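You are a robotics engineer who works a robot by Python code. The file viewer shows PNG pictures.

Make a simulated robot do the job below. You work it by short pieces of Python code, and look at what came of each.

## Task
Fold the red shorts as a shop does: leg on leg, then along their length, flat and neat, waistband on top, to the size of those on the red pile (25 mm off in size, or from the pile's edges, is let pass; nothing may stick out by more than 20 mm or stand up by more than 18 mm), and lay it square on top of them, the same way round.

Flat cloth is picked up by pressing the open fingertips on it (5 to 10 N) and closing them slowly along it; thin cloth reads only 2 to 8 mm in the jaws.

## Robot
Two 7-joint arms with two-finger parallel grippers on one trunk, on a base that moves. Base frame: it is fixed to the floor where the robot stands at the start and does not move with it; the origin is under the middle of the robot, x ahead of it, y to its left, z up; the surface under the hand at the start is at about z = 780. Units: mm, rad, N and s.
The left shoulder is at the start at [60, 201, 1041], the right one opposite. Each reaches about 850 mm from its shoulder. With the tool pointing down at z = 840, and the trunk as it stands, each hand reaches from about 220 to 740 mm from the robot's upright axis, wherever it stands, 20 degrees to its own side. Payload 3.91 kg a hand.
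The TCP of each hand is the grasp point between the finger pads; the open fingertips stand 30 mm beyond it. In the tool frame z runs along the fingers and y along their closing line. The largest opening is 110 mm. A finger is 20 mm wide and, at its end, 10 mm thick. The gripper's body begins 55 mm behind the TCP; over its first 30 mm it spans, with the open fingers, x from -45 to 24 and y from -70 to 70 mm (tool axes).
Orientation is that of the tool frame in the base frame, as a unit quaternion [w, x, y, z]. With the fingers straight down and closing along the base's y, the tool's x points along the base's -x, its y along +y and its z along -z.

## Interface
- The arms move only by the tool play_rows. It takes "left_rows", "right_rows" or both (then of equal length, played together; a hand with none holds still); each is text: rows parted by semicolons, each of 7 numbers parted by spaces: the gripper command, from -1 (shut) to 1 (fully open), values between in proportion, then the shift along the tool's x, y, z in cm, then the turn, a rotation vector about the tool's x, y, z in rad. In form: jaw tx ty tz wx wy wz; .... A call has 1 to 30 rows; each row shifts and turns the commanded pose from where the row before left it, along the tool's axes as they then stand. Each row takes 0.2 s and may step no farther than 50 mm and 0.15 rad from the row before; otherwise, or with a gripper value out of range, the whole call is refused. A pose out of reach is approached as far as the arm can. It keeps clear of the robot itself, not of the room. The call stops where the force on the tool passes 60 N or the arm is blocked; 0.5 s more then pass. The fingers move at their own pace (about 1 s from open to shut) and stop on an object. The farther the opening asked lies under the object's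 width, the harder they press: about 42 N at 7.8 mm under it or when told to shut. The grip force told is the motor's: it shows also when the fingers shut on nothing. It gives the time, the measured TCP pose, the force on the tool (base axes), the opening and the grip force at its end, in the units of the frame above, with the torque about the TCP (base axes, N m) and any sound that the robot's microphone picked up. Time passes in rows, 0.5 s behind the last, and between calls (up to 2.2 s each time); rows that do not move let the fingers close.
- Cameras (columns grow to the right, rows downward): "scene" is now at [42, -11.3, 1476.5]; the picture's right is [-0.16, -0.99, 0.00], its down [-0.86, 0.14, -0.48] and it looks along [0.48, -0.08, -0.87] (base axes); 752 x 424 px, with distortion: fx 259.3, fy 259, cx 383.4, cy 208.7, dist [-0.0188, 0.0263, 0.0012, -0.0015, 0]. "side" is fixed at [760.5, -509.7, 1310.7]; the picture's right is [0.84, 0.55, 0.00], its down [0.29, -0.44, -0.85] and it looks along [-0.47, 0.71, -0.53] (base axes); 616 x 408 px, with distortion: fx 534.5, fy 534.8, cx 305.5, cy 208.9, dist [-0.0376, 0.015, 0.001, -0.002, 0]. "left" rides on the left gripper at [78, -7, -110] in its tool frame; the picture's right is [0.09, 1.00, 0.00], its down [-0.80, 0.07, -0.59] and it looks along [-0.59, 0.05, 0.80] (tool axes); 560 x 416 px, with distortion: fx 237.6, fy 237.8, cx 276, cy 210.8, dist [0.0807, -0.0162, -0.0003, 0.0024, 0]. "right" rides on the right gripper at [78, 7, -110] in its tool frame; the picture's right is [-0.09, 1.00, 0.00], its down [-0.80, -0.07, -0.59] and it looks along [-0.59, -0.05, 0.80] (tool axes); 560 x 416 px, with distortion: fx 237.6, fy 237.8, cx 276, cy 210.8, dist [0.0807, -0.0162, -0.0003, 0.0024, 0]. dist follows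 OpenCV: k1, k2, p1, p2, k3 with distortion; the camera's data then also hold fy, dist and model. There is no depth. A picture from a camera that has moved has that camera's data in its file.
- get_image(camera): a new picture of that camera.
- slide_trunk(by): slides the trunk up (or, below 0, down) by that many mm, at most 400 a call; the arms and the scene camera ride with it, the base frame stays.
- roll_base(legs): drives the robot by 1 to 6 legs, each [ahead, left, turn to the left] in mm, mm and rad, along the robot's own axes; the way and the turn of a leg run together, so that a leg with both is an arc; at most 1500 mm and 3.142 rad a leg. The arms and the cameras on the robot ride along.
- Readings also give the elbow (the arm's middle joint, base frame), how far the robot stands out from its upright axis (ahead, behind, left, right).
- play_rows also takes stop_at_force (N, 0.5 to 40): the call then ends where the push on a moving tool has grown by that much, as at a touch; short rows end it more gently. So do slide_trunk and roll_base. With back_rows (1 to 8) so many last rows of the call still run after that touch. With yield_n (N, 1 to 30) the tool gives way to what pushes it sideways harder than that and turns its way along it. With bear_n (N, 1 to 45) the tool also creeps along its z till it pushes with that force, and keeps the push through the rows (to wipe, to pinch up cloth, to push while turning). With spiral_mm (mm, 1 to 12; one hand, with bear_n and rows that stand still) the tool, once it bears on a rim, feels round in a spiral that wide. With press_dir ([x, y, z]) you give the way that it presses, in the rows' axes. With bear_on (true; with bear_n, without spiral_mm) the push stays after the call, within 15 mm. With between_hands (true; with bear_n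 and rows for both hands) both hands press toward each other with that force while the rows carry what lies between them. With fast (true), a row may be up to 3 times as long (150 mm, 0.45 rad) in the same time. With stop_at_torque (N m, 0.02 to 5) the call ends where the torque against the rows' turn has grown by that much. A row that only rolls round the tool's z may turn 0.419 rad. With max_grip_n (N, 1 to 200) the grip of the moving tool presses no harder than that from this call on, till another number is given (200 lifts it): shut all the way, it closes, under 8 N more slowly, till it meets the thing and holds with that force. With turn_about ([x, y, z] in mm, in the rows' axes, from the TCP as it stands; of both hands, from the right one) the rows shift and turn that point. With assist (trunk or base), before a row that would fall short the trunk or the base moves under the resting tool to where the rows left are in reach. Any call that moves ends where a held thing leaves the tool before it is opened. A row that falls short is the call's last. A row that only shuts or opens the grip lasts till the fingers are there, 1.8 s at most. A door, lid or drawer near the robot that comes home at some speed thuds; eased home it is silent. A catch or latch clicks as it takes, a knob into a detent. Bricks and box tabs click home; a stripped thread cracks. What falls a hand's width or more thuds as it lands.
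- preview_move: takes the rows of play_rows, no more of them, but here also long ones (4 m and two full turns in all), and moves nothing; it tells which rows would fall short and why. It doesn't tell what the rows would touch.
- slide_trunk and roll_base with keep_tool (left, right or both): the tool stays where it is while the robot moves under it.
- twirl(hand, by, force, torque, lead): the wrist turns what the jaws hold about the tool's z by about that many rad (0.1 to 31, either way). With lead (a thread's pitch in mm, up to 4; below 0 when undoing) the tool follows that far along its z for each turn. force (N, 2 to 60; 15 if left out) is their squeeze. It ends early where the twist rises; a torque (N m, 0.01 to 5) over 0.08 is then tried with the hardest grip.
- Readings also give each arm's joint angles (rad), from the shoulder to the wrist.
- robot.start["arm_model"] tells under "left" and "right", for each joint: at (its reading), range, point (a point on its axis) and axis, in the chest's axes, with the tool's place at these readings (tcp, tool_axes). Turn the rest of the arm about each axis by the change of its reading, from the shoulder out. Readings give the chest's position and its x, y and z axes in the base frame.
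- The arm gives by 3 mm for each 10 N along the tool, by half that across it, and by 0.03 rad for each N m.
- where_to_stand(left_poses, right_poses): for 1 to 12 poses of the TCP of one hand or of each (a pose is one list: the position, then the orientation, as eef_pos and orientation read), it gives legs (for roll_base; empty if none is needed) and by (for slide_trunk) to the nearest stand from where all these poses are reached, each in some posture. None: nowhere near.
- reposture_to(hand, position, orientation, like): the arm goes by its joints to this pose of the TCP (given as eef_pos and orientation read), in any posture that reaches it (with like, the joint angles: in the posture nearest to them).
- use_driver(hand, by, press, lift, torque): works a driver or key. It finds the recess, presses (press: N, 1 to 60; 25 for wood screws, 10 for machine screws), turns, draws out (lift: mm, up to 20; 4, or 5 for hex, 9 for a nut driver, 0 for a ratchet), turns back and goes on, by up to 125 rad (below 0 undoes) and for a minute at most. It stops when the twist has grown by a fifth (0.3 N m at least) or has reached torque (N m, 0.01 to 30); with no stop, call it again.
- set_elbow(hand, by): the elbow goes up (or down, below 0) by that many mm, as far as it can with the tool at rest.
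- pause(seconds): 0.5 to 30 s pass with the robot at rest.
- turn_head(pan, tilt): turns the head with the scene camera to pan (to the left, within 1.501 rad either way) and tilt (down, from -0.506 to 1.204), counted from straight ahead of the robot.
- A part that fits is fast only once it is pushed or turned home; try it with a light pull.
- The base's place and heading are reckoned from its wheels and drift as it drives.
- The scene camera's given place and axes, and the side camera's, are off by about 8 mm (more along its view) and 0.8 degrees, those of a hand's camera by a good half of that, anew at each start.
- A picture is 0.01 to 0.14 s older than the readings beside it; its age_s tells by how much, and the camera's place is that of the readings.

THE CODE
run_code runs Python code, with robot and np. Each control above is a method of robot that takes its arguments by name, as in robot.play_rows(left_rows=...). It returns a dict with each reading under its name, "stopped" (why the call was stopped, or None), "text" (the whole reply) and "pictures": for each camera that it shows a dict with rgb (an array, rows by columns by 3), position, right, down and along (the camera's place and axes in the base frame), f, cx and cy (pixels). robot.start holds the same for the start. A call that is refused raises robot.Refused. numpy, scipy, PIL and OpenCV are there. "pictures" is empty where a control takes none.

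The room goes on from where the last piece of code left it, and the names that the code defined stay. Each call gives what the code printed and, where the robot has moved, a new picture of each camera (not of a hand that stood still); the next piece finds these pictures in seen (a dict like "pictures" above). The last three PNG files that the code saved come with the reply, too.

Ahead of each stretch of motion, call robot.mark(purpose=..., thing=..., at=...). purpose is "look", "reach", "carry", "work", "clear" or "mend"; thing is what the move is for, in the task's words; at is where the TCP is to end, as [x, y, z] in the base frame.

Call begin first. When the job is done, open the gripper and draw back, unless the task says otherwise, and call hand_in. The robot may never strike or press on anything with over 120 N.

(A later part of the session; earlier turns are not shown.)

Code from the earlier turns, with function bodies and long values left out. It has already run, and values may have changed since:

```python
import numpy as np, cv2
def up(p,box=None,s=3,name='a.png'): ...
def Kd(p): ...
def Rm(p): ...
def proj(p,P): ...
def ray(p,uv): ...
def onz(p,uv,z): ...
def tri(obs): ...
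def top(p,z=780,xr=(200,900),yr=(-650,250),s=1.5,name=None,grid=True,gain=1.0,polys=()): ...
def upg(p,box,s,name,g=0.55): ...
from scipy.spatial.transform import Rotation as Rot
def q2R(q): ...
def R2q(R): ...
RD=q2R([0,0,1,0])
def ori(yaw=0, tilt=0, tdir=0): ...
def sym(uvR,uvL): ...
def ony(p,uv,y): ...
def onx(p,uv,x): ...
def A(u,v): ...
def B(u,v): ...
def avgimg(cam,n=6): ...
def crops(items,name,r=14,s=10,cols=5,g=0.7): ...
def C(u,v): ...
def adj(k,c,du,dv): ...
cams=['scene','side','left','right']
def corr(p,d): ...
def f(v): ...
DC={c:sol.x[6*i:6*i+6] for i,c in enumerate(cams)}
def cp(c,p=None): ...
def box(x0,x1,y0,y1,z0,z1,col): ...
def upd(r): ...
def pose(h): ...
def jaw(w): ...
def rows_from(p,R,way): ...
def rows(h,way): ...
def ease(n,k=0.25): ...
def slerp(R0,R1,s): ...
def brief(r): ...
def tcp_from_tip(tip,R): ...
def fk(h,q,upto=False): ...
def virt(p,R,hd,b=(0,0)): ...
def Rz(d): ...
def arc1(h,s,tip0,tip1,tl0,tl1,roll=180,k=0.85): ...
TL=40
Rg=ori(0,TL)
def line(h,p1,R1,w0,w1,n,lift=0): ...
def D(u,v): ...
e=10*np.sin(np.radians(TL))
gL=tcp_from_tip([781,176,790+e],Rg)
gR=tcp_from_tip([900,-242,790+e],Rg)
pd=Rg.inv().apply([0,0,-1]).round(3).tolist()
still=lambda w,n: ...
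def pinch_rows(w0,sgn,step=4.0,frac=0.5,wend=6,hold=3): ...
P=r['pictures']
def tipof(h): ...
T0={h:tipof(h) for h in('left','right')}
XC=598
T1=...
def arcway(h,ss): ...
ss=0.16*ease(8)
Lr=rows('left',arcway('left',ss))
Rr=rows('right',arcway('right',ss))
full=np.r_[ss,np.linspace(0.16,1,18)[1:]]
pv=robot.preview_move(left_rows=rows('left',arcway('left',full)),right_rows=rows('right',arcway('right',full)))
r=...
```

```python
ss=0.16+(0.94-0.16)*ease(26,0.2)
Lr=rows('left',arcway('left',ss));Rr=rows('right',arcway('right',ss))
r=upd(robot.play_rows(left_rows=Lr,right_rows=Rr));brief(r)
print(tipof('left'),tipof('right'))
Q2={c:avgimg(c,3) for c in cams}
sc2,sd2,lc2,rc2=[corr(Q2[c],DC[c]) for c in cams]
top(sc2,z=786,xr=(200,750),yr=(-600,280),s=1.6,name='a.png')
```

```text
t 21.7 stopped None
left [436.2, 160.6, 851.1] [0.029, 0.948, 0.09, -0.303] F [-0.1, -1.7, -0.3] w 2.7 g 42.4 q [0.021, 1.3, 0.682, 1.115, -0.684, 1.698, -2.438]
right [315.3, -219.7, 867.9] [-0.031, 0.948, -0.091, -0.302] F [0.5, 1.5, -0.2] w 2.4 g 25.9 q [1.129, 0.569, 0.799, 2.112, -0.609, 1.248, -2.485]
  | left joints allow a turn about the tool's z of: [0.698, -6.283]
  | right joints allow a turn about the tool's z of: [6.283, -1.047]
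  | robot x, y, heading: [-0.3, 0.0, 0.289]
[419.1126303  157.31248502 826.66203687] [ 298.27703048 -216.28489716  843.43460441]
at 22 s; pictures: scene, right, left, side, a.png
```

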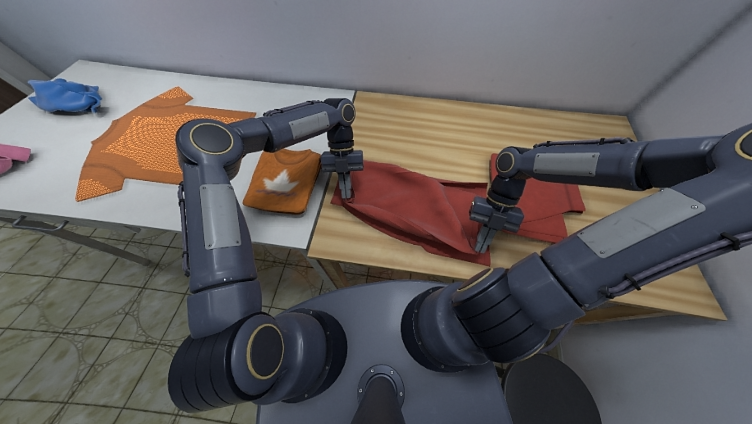

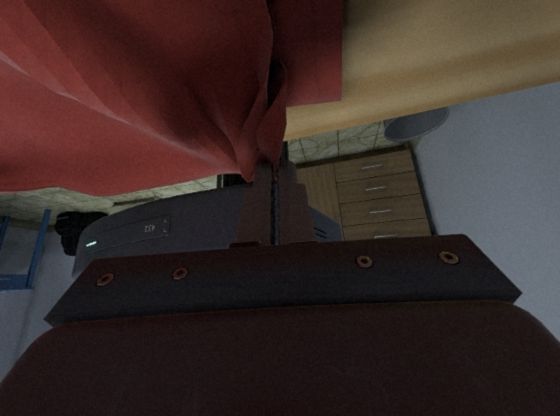

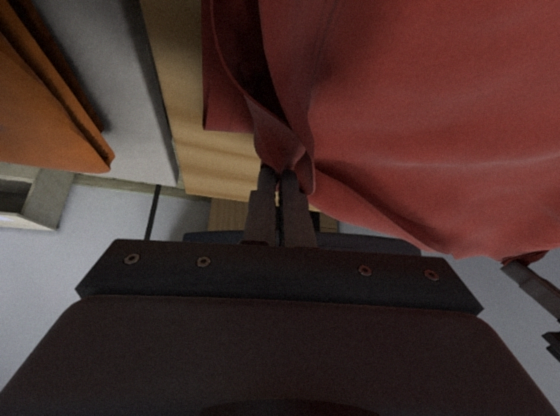

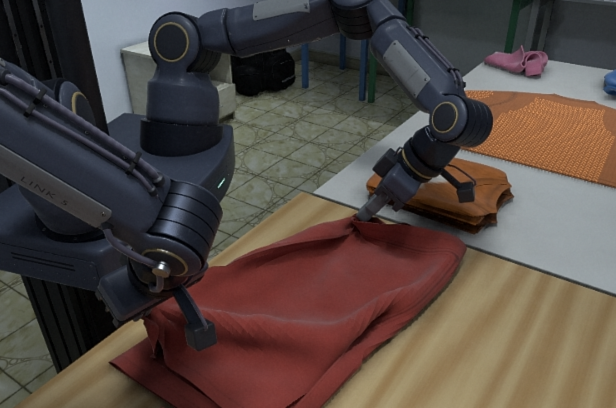

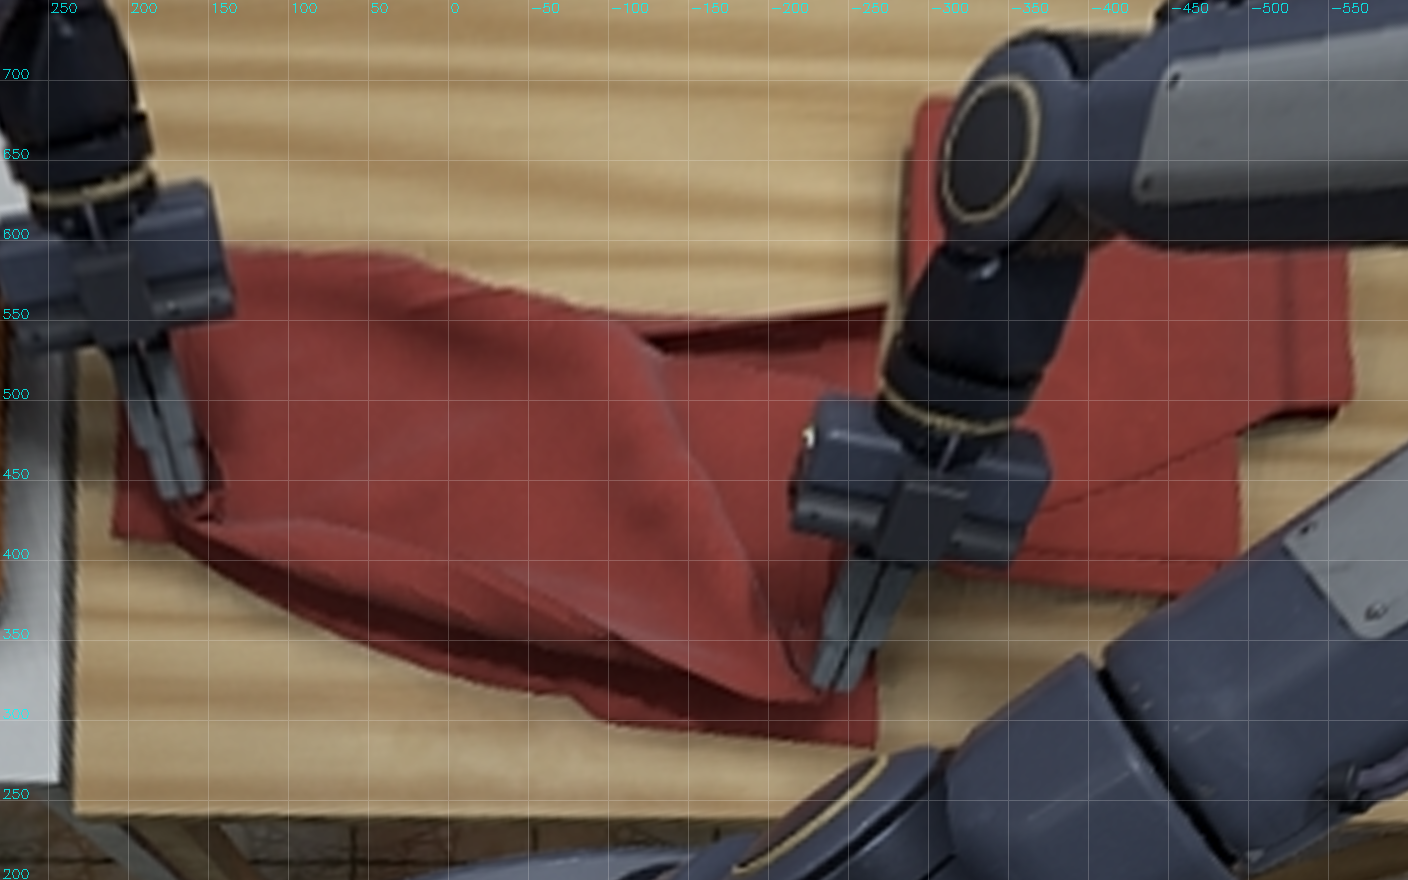

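```python
upg(sd2,(90,180,490,408),3.6,'a.png',0.6);upg(rc2,(0,0,400,230),3.5,'b.png',0.55);upg(lc2,(160,0,560,280),3.5,'c.png',0.55)
```

```text
at 22 s; pictures: a.png, b.png, c.png
```

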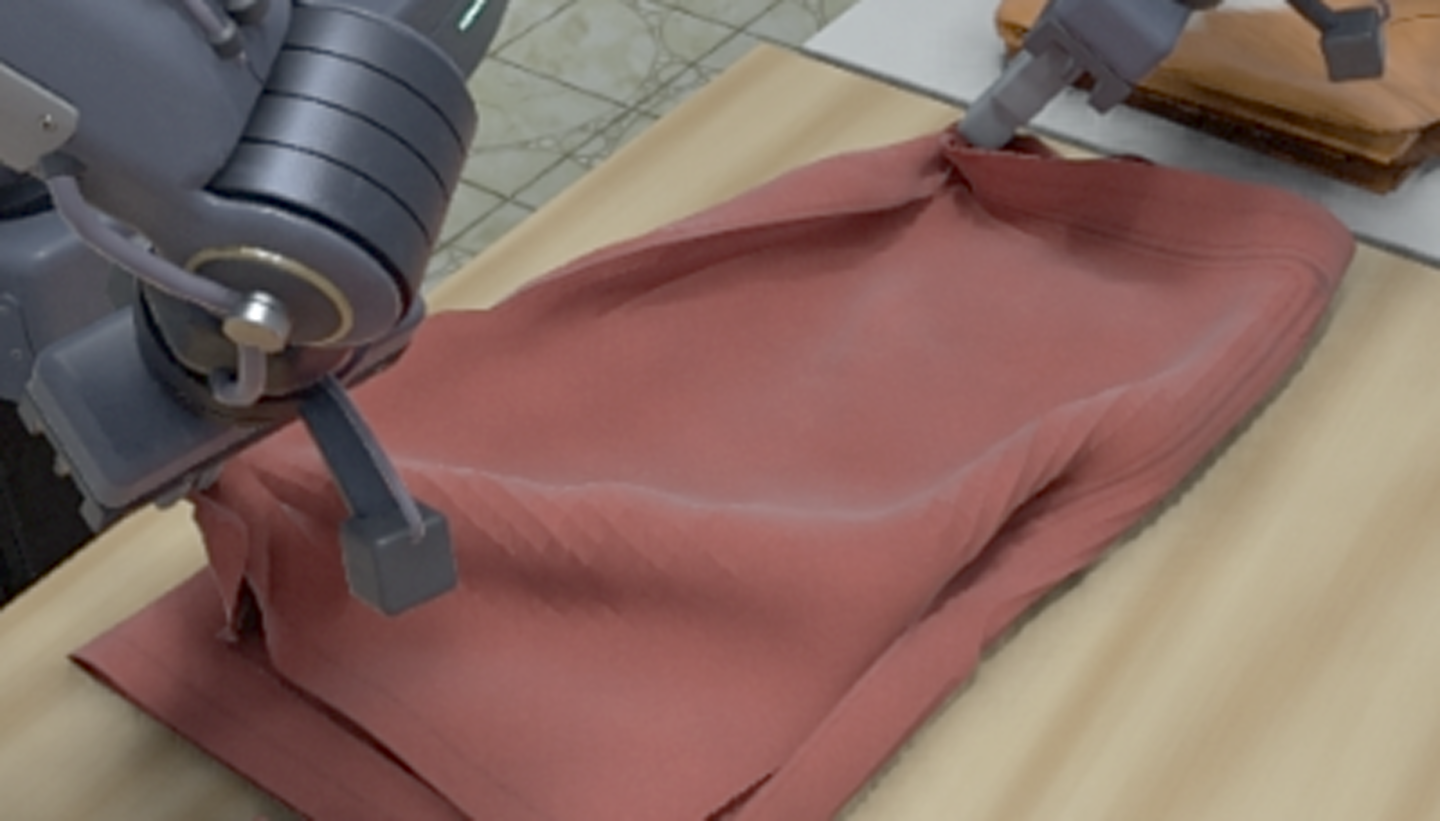

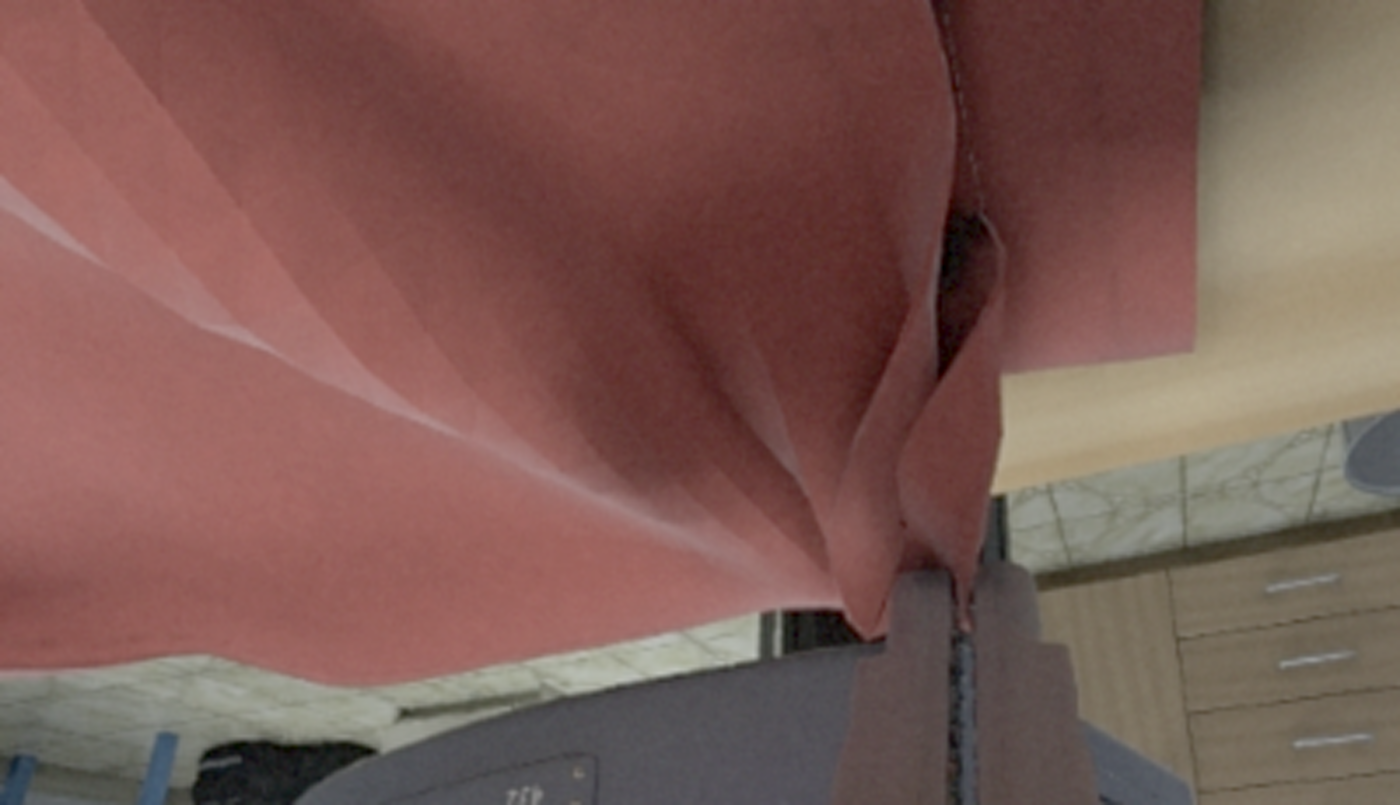

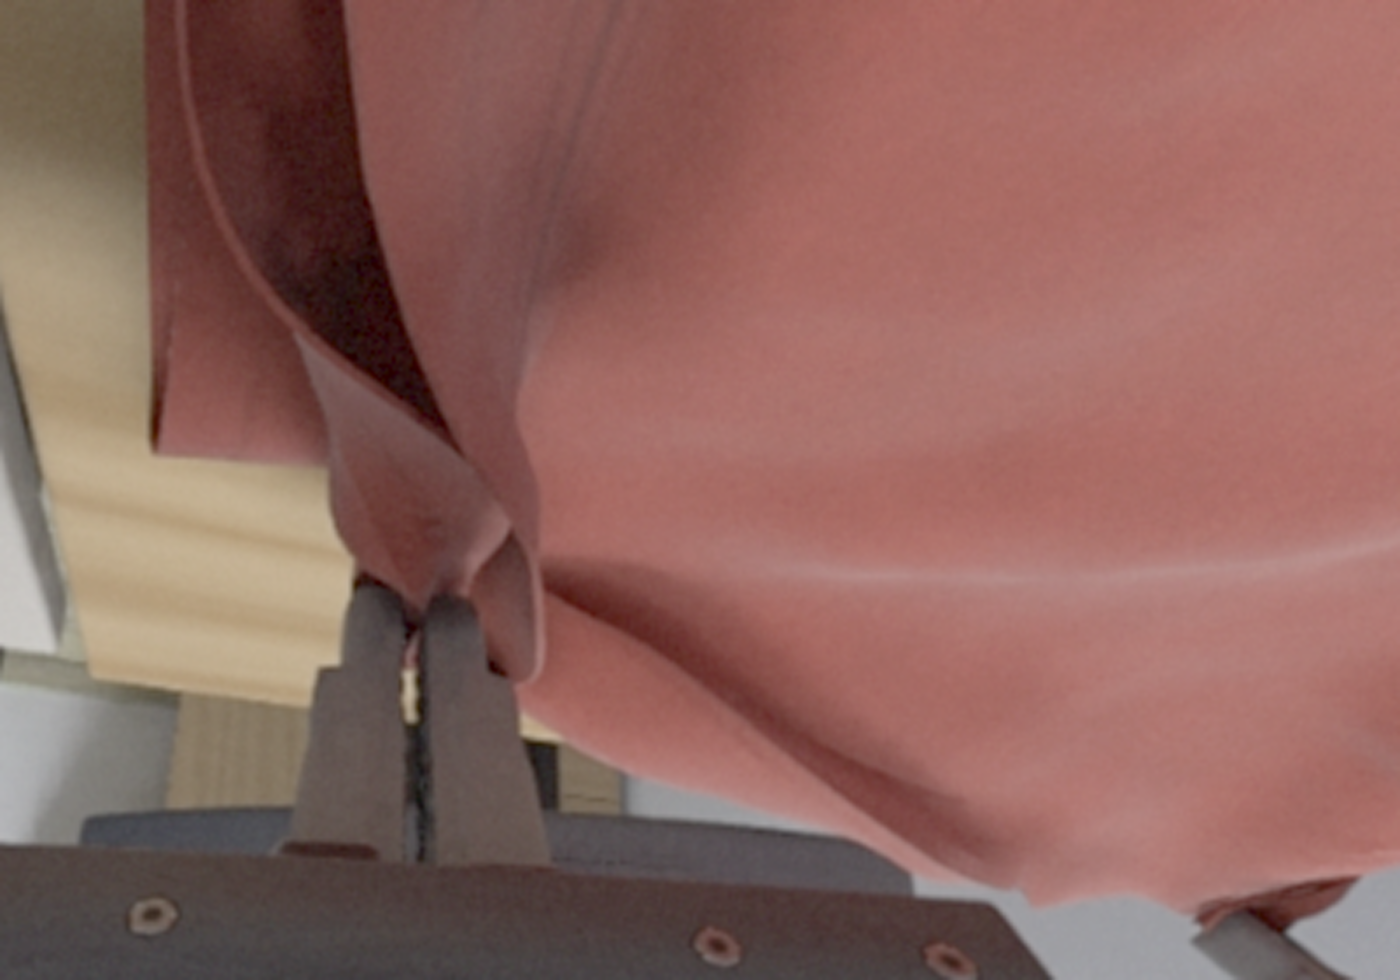

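```python
upg(sc2,(310,135,540,285),6,'a.png',0.7);top(sd2,z=790,xr=(200,750),yr=(-350,280),s=2,name='b.png',gain=1.5)
```

```text
at 22 s; pictures: a.png, b.png
```

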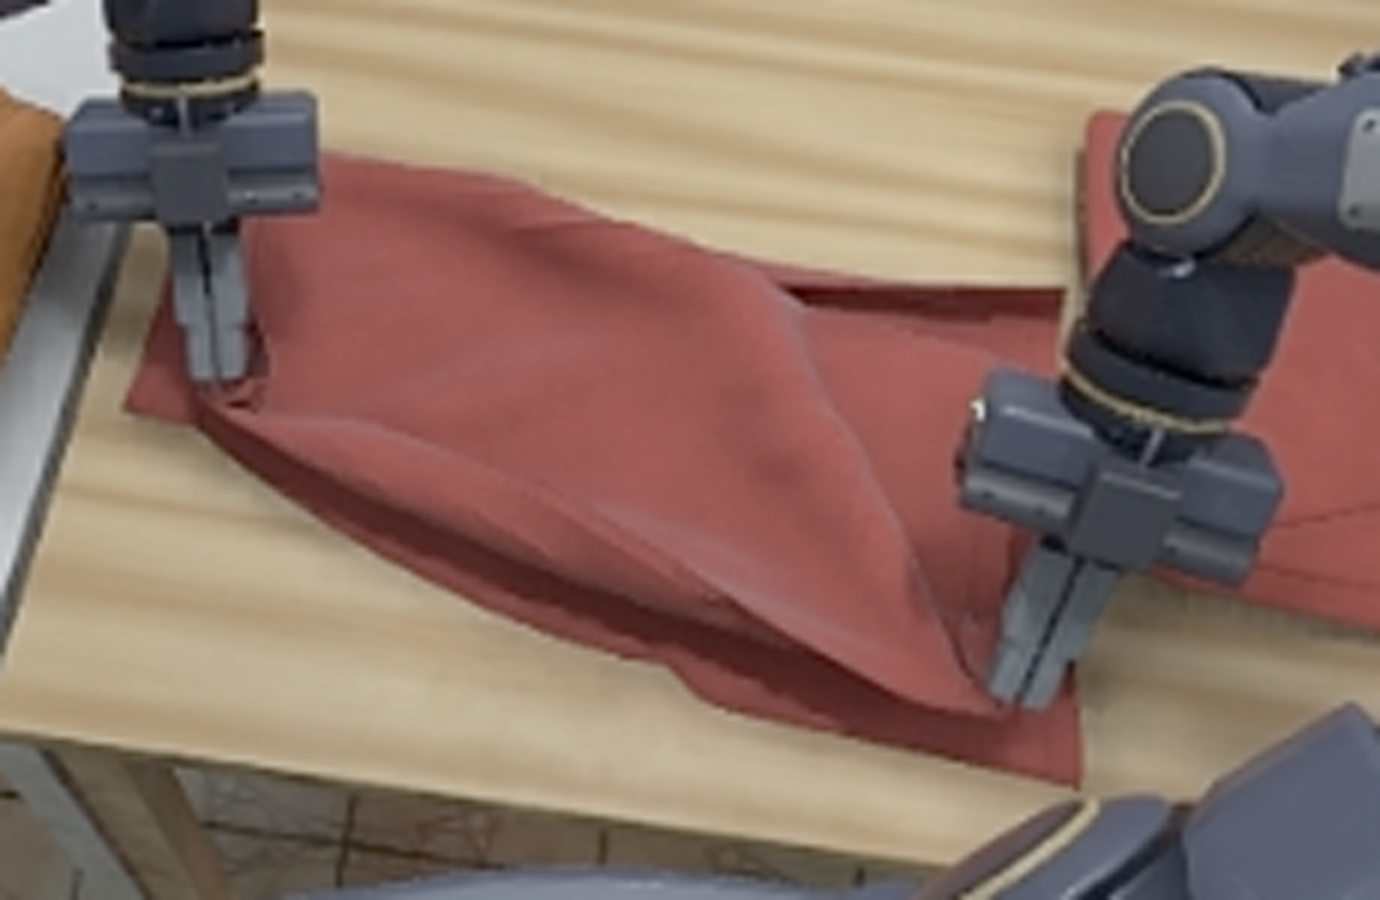

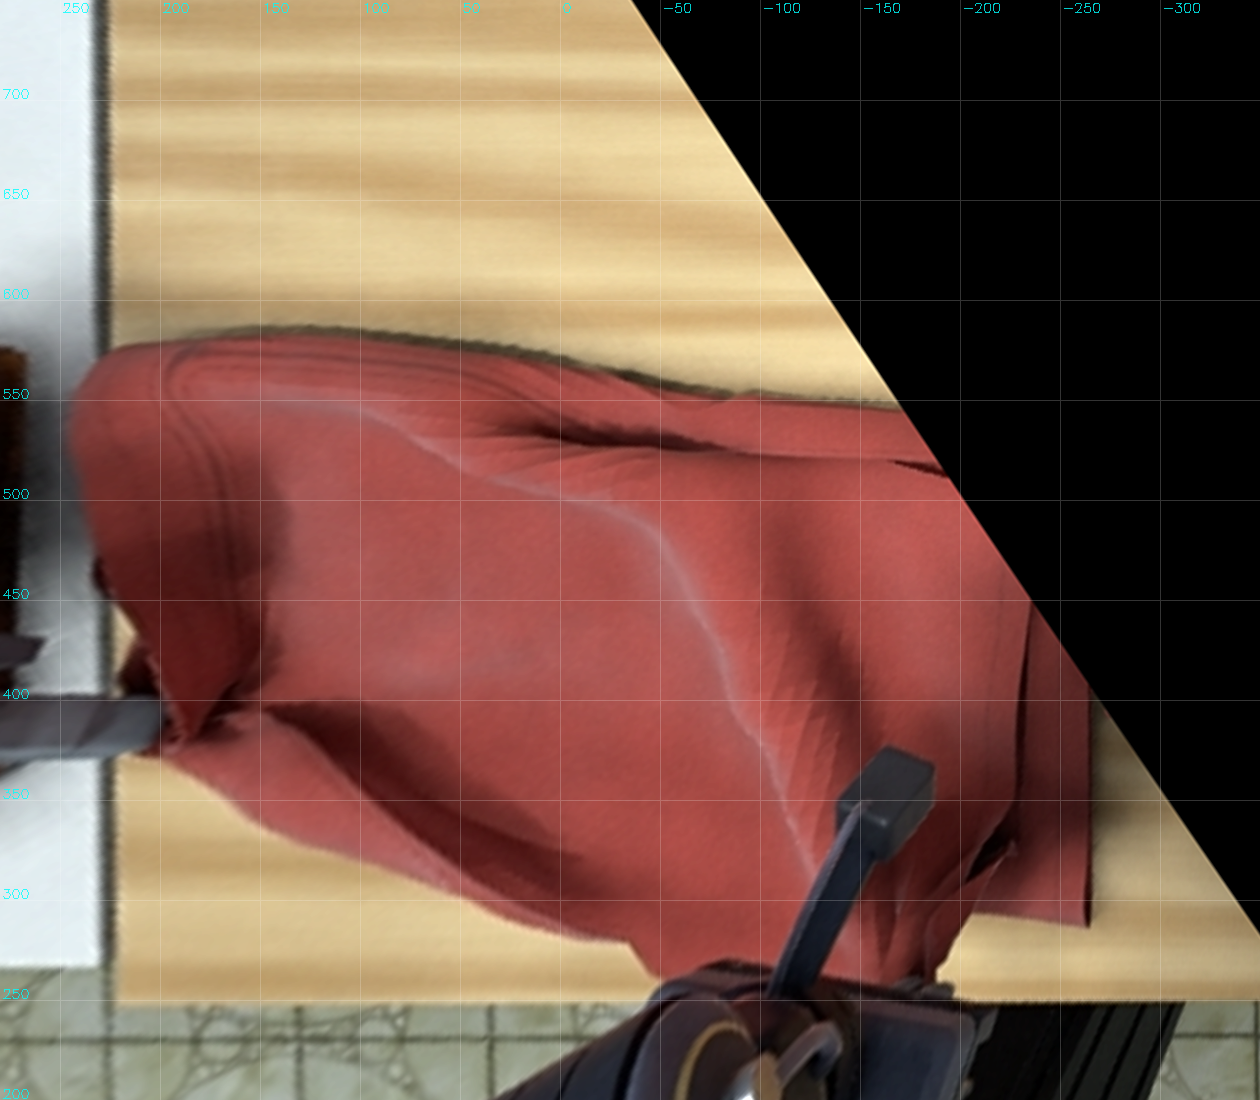

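```python
def Rx(d): return Rot.from_rotvec([np.radians(d),0,0])
def Ry(d): return Rot.from_rotvec([0,np.radians(d),0])
def tipline(h,tip1,R1,n,j=-1,ss=None):
    p0,R0=pose(h);t0=tipof(h);out=[]
    for s in (ease(n) if ss is None else ss):
        R=slerp(R0,R1,s);out.append((tcp_from_tip(t0+(np.array(tip1,float)-t0)*s,R),R,j))
    return out
def go(wl=None,wr=None,**kw):
    a={}
    if wl is not None: a['left_rows']=rows('left',wl)
    if wr is not None: a['right_rows']=rows('right',wr)
    pv=robot.preview_move(**a)
    if 'every row' not in pv['text']:
        print('NOT PLAYED',pv['text']);return None
    r=upd(robot.play_rows(**a,**kw));brief(r);print('tips',tipof('left').round(1),tipof('right').round(1));return r
AR=Rx(40)*Rz(135)*RD;AL=Rx(-40)*Rz(-135)*RD
robot.mark(purpose='mend',thing='red shorts, leg on leg',at=[620,-236,1080])
r=go(tipline('left',[608,157,942],AL,14),tipline('right',[622,-217,1058],AR,14))
```

```text
t 25.0 stopped None
left [608.8, 176.4, 964.6] [0.316, 0.868, 0.36, -0.131] F [0.3, -1.4, -0.8] w 2.4 g 41.8 q [0.052, 1.285, 0.834, 0.62, -0.429, 1.48, -2.258]
right [622.1, -235.8, 1081.9] [-0.312, 0.871, -0.358, -0.13] F [0.1, 1.0, -0.9] w 2.4 g 25.3 q [0.937, 0.679, 0.915, 0.972, -0.178, 1.574, -2.302]
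  | left joints allow a turn about the tool's z of: [0.698, -5.585]
  | right joints allow a turn about the tool's z of: [5.585, -0.873]
  | robot x, y, heading: [-0.3, 0.0, 0.289]
tips [608.8 157.1 941.6] [ 622.  -216.7 1058.7]
at 25 s; pictures: scene, right, left, side
```

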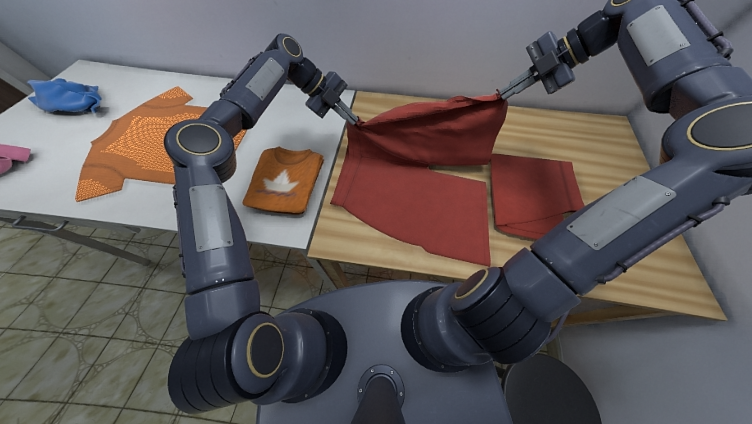

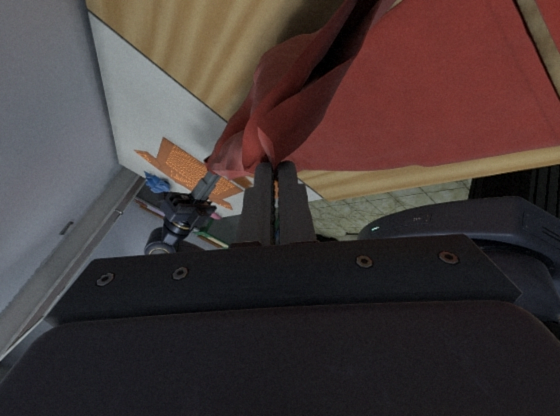

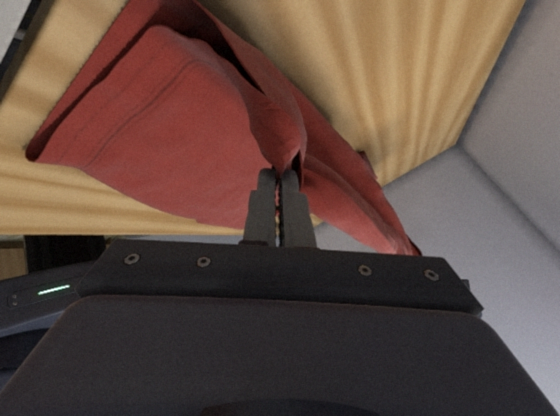

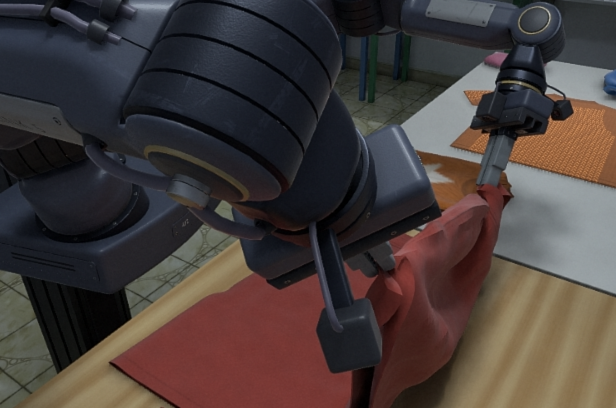

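```python
def snap(n=3):
    Q={c:avgimg(c,n) for c in cams};return [corr(Q[c],DC[c]) for c in cams]
sc3,sd3,lc3,rc3=snap()
upg(sc3,(310,70,560,285),5.5,'a.png',0.7);top(sc3,z=784,xr=(200,750),yr=(-600,280),s=1.6,name='b.png');upg(lc3,(0,0,460,280),3,'c.png',0.6)
```

```text
at 27 s; pictures: a.png, b.png, c.png
```

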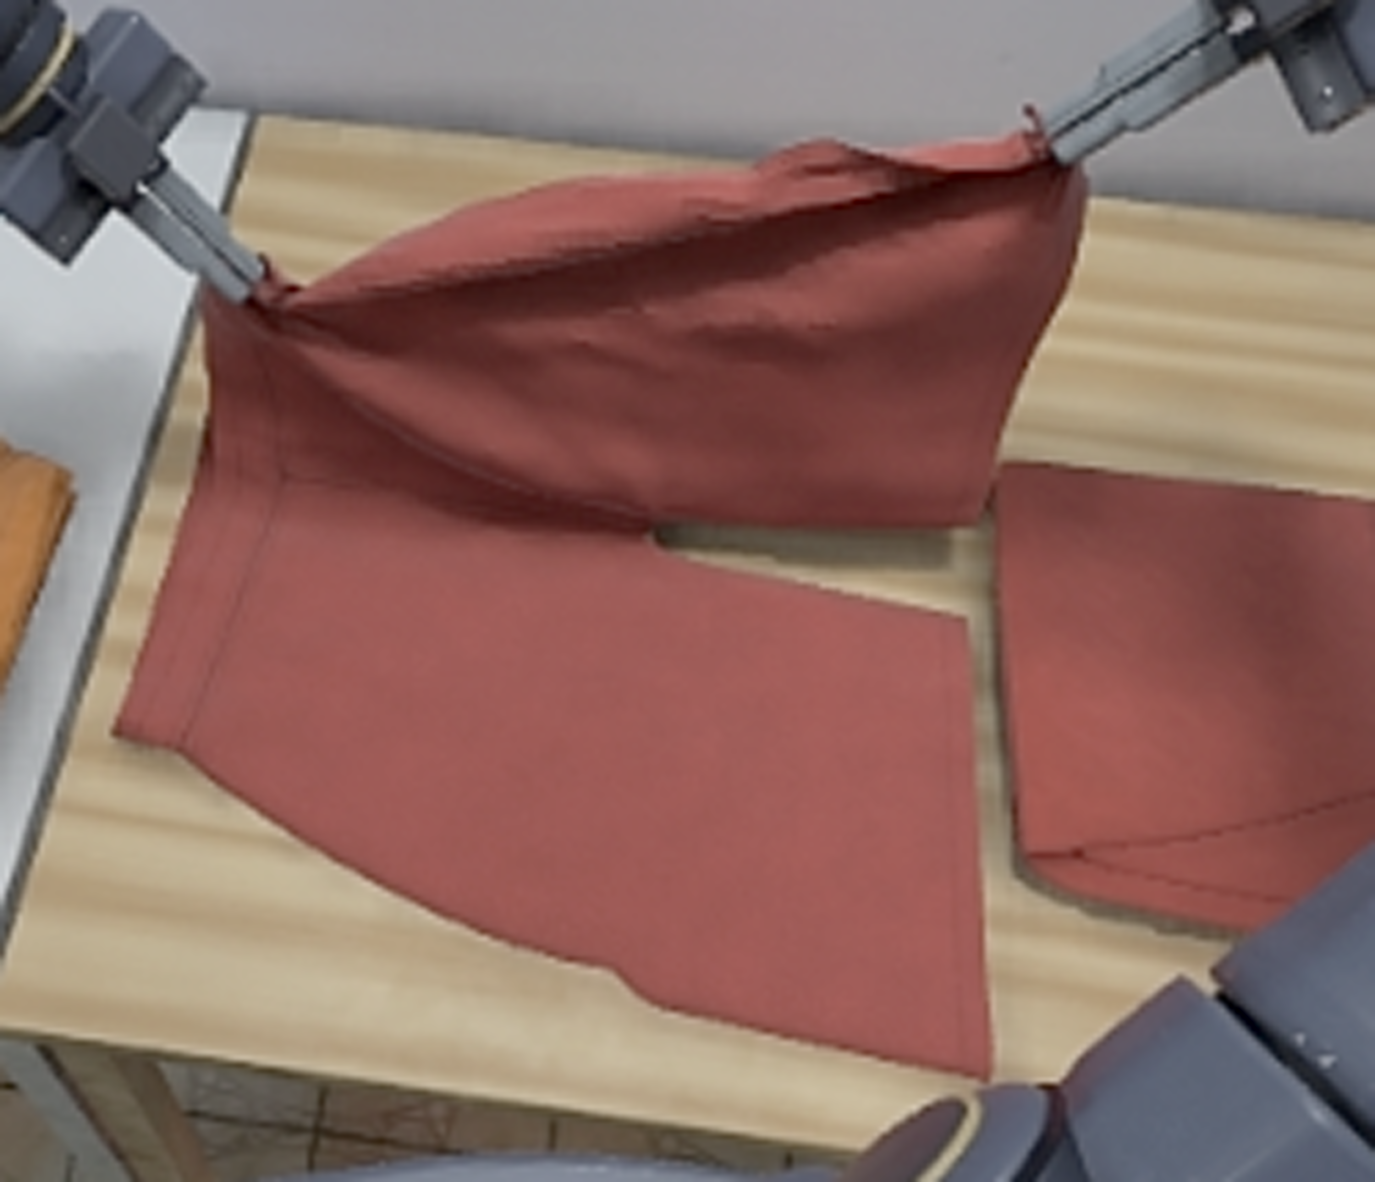

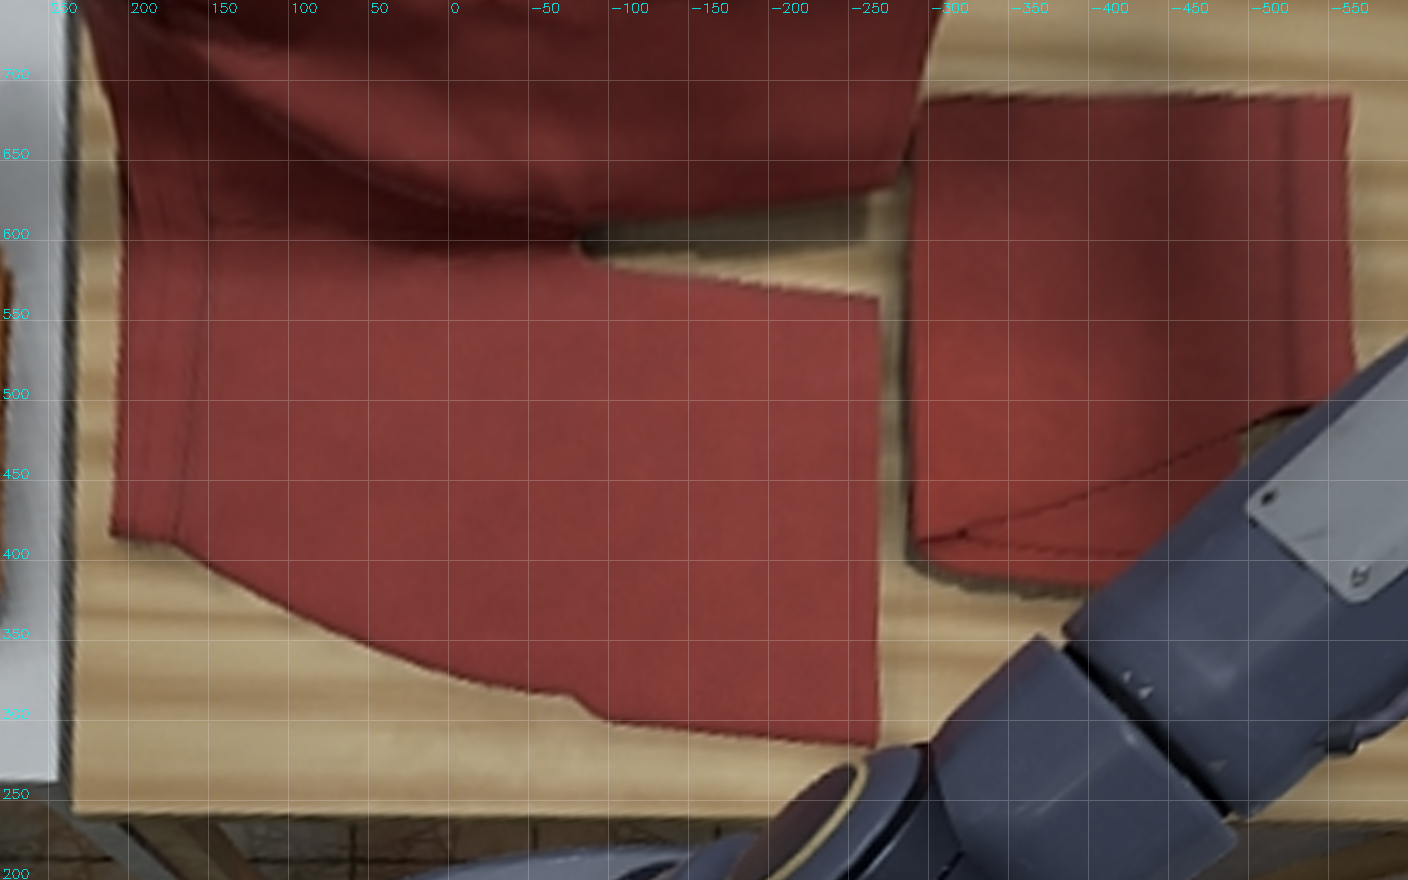

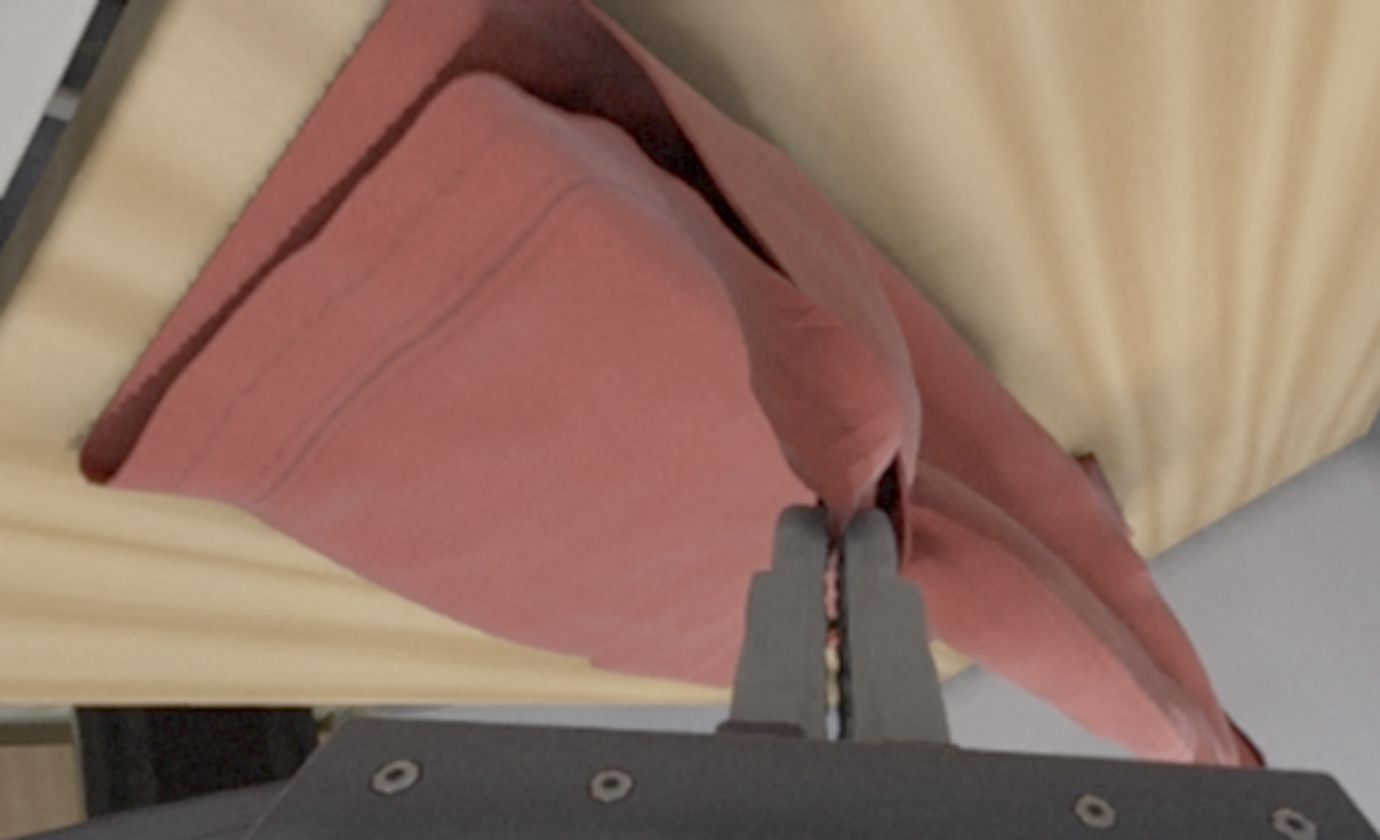

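```python
FR=Rx(40)*Rz(165)*ori(0,12);FL=Rx(-40)*Rz(-165)*ori(0,12)
print(FR.apply([0,0,1]),FL.apply([0,0,1]))
robot.mark(purpose='work',thing='red shorts, leg on leg',at=tcp_from_tip([305,-222,801],FR).round().tolist())
r=go(tipline('left',[426,154,801],FL,20),tipline('right',[305,-221,800],FR,20))
sc4,sd4,lc4,rc4=snap()
upg(sd4,(90,180,490,408),3.6,'a.png',0.6);top(sc4,z=786,xr=(200,750),yr=(-600,280),s=1.6,name='b.png')
```

```text
[-0.20082727  0.66996316 -0.71471517] [-0.20082727 -0.66996316 -0.71471517]
t 31.2 stopped None
left [431.6, 175.2, 822.0] [0.35, 0.922, 0.086, -0.141] F [0.6, -0.1, 0.2] w 2.4 g 41.4 q [0.508, 1.29, 0.901, 1.447, -0.583, 1.15, -2.742]
right [310.4, -238.4, 821.1] [-0.351, 0.921, -0.089, -0.14] F [1.0, 0.6, 0.0] w 2.4 g 25.5 q [1.93, 0.997, 1.234, 2.129, -0.703, 1.072, -2.918]
  | left joints allow a turn about the tool's z of: [0.524, -6.283]
  | right joints allow a turn about the tool's z of: [6.283, -0.524]
  | robot x, y, heading: [-0.3, 0.0, 0.289]
tips [425.6 155.1 800.5] [ 304.5 -218.2  799.7]
at 31 s; pictures: scene, right, left, side, a.png, b.png
```

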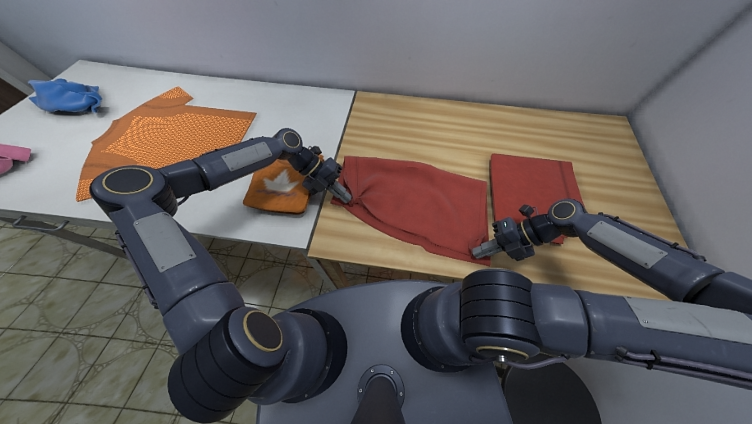

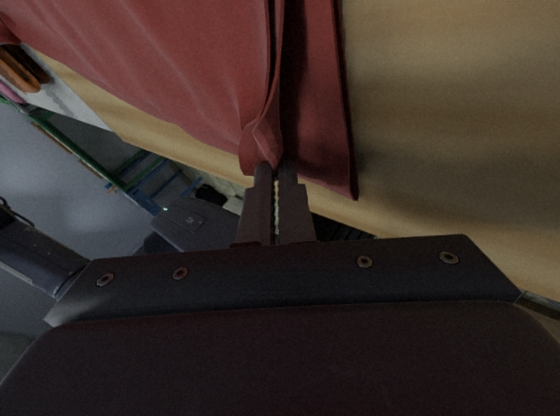

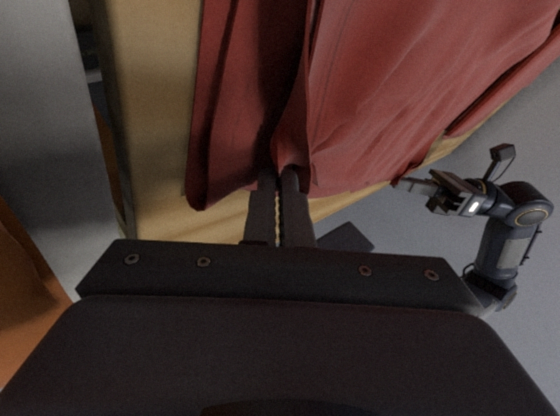

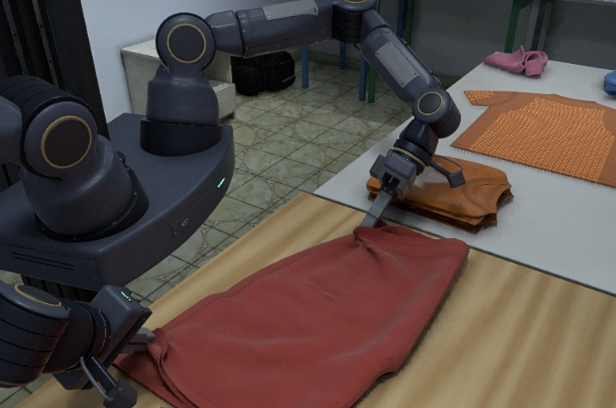

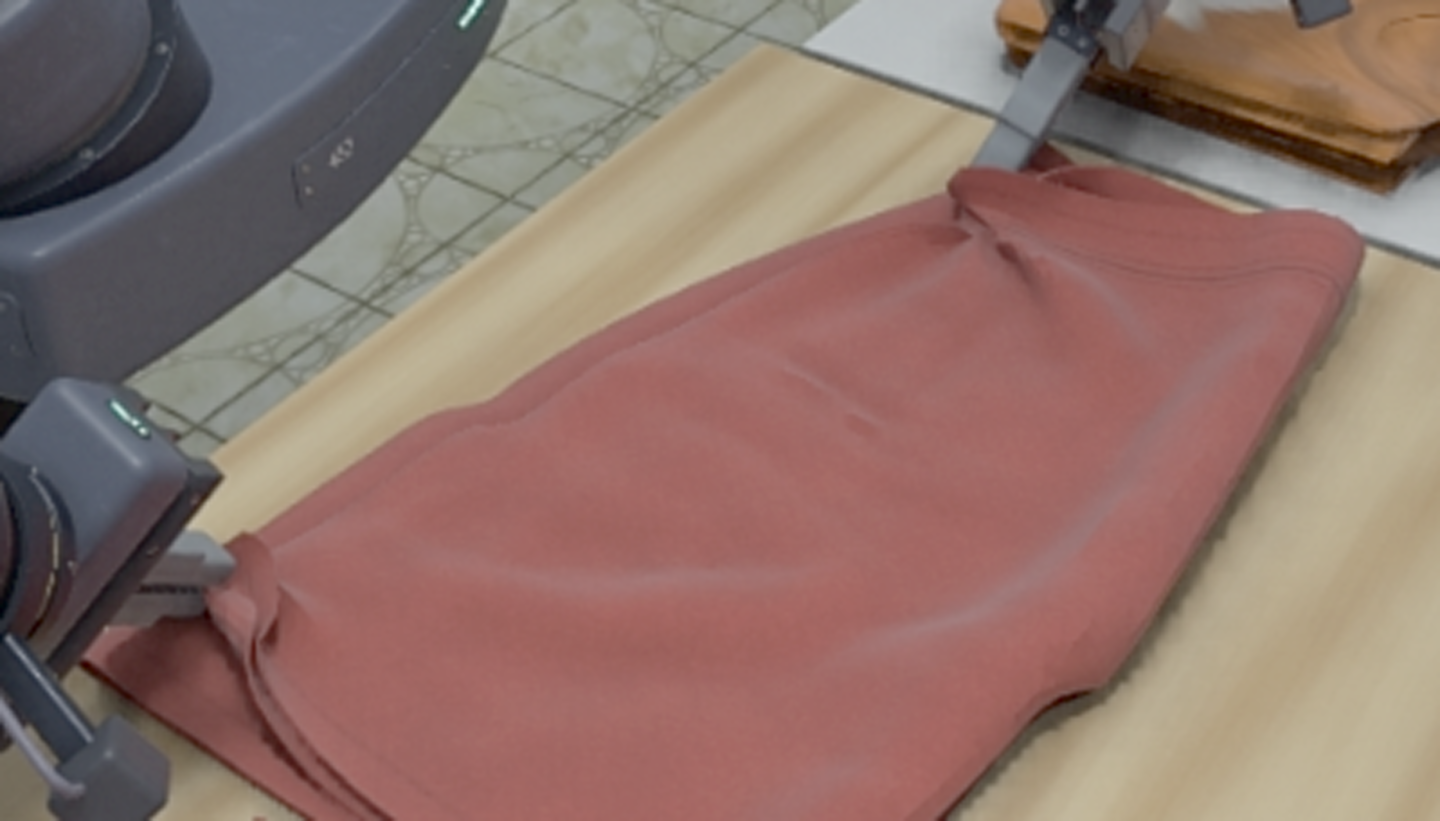

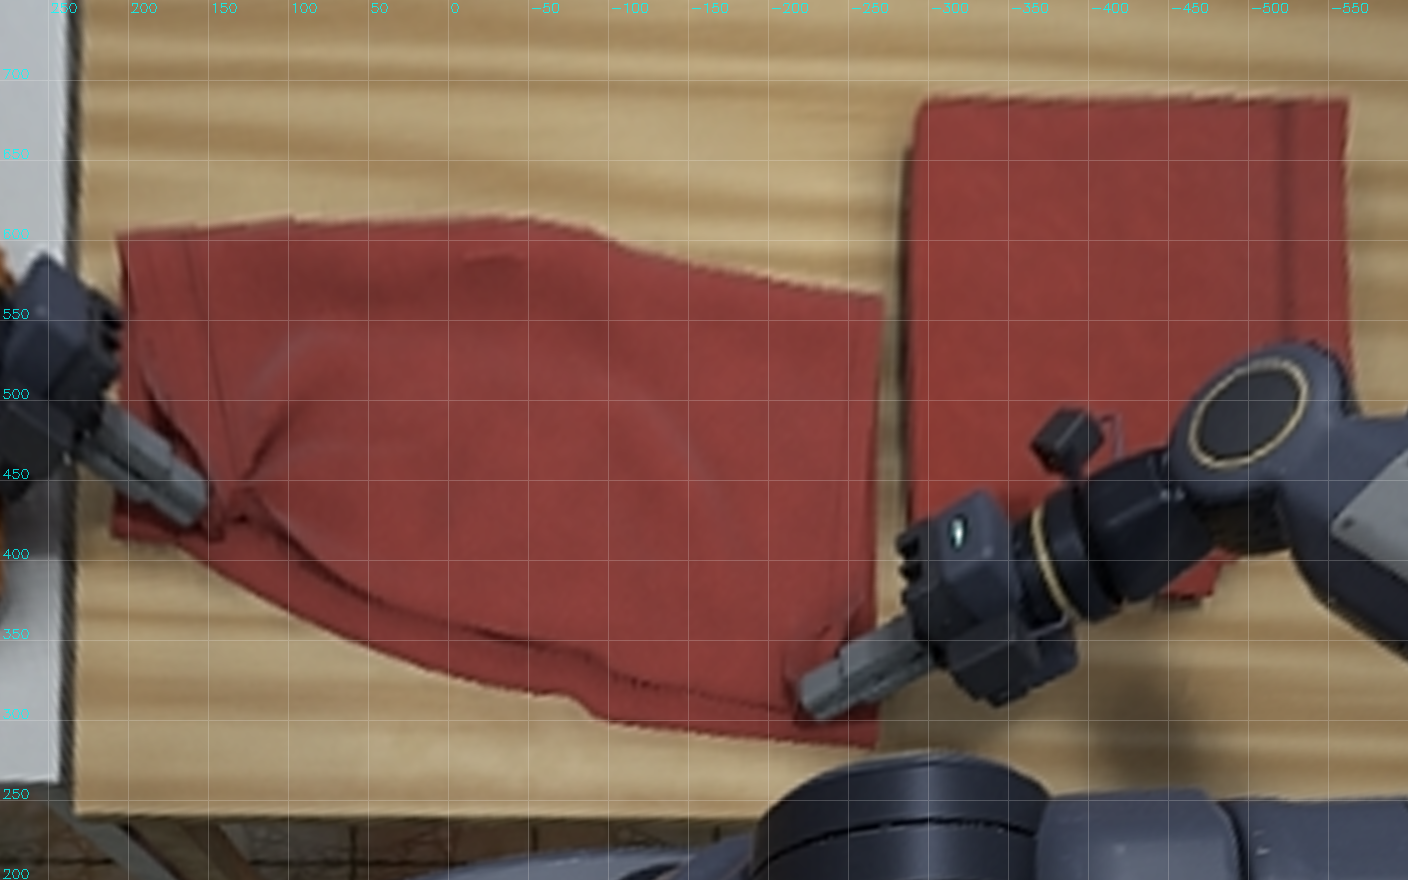

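```python
def chain(h,segs):
    # segs: (tip, R or None, width or None(shut), n) ; piecewise with easing over the whole
    t0=tipof(h);R0=pose(h)[1];out=[]
    for tip,R1,w,n in segs:
        R1=R0 if R1 is None else R1;tip=t0 if tip is None else np.array(tip,float)
        for s in (ease(n) if n>3 else (np.arange(n)+1)/n):
            R=slerp(R0,R1,s);out.append((tcp_from_tip(t0+(tip-t0)*s,R),R,-1 if w is None else jaw(w)))
        t0,R0=tip,R1
    return out
r=go(chain('left',[([419,157,800],None,None,3)]),chain('right',[([297,-222,799],None,None,3)]))
robot.mark(purpose='clear',thing='red shorts',at=[320,-310,880])
r=go(chain('left',[([419,158,801],None,16,3),([424,225,862],None,30,8)]),chain('right',[([297,-223,800],None,16,3),([305,-292,858],None,30,8)]))
sc5,sd5,lc5,rc5=snap()
upg(sd5,(90,180,490,408),3.6,'a.png',0.6);top(sc5,z=786,xr=(200,750),yr=(-600,280),s=1.6,name='b.png')
```

```text
t 32.1 stopped None
left [425.0, 176.8, 821.9] [0.35, 0.922, 0.086, -0.141] F [0.6, 0.1, -0.4] w 2.4 g 41.9 q [0.524, 1.279, 0.901, 1.475, -0.585, 1.14, -2.74]
right [303.2, -241.8, 821.0] [-0.351, 0.921, -0.089, -0.14] F [1.1, 0.4, -0.1] w 2.4 g 25.9 q [1.958, 0.991, 1.237, 2.14, -0.707, 1.075, -2.936]
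  | left joints allow a turn about the tool's z of: [0.524, -6.283]
  | right joints allow a turn about the tool's z of: [6.283, -0.524]
  | robot x, y, heading: [-0.3, 0.0, 0.289]
tips [419.  156.7 800.4] [ 297.3 -221.6  799.6]
t 39.6 stopped None
left [429.6, 245.4, 882.7] [0.354, 0.92, 0.086, -0.142] F [0.5, 0.0, -0.4] w 30.5 g 0.0 q [0.6, 1.162, 0.976, 1.384, -0.51, 1.354, -2.813]
right [310.8, -311.9, 878.9] [-0.351, 0.921, -0.09, -0.141] F [0.1, 0.0, 0.0] w 30.5 g 0.0 q [2.114, 1.164, 1.62, 1.967, -0.756, 1.527, -2.848]
  | left joints allow a turn about the tool's z of: [0.524, -6.283]
  | right joints allow a turn about the tool's z of: [6.283, -0.524]
  | robot x, y, heading: [-0.3, 0.0, 0.289]
tips [423.6 225.1 861.4] [ 304.9 -291.7  857.5]
at 40 s; pictures: scene, right, left, side, a.png, b.png
```

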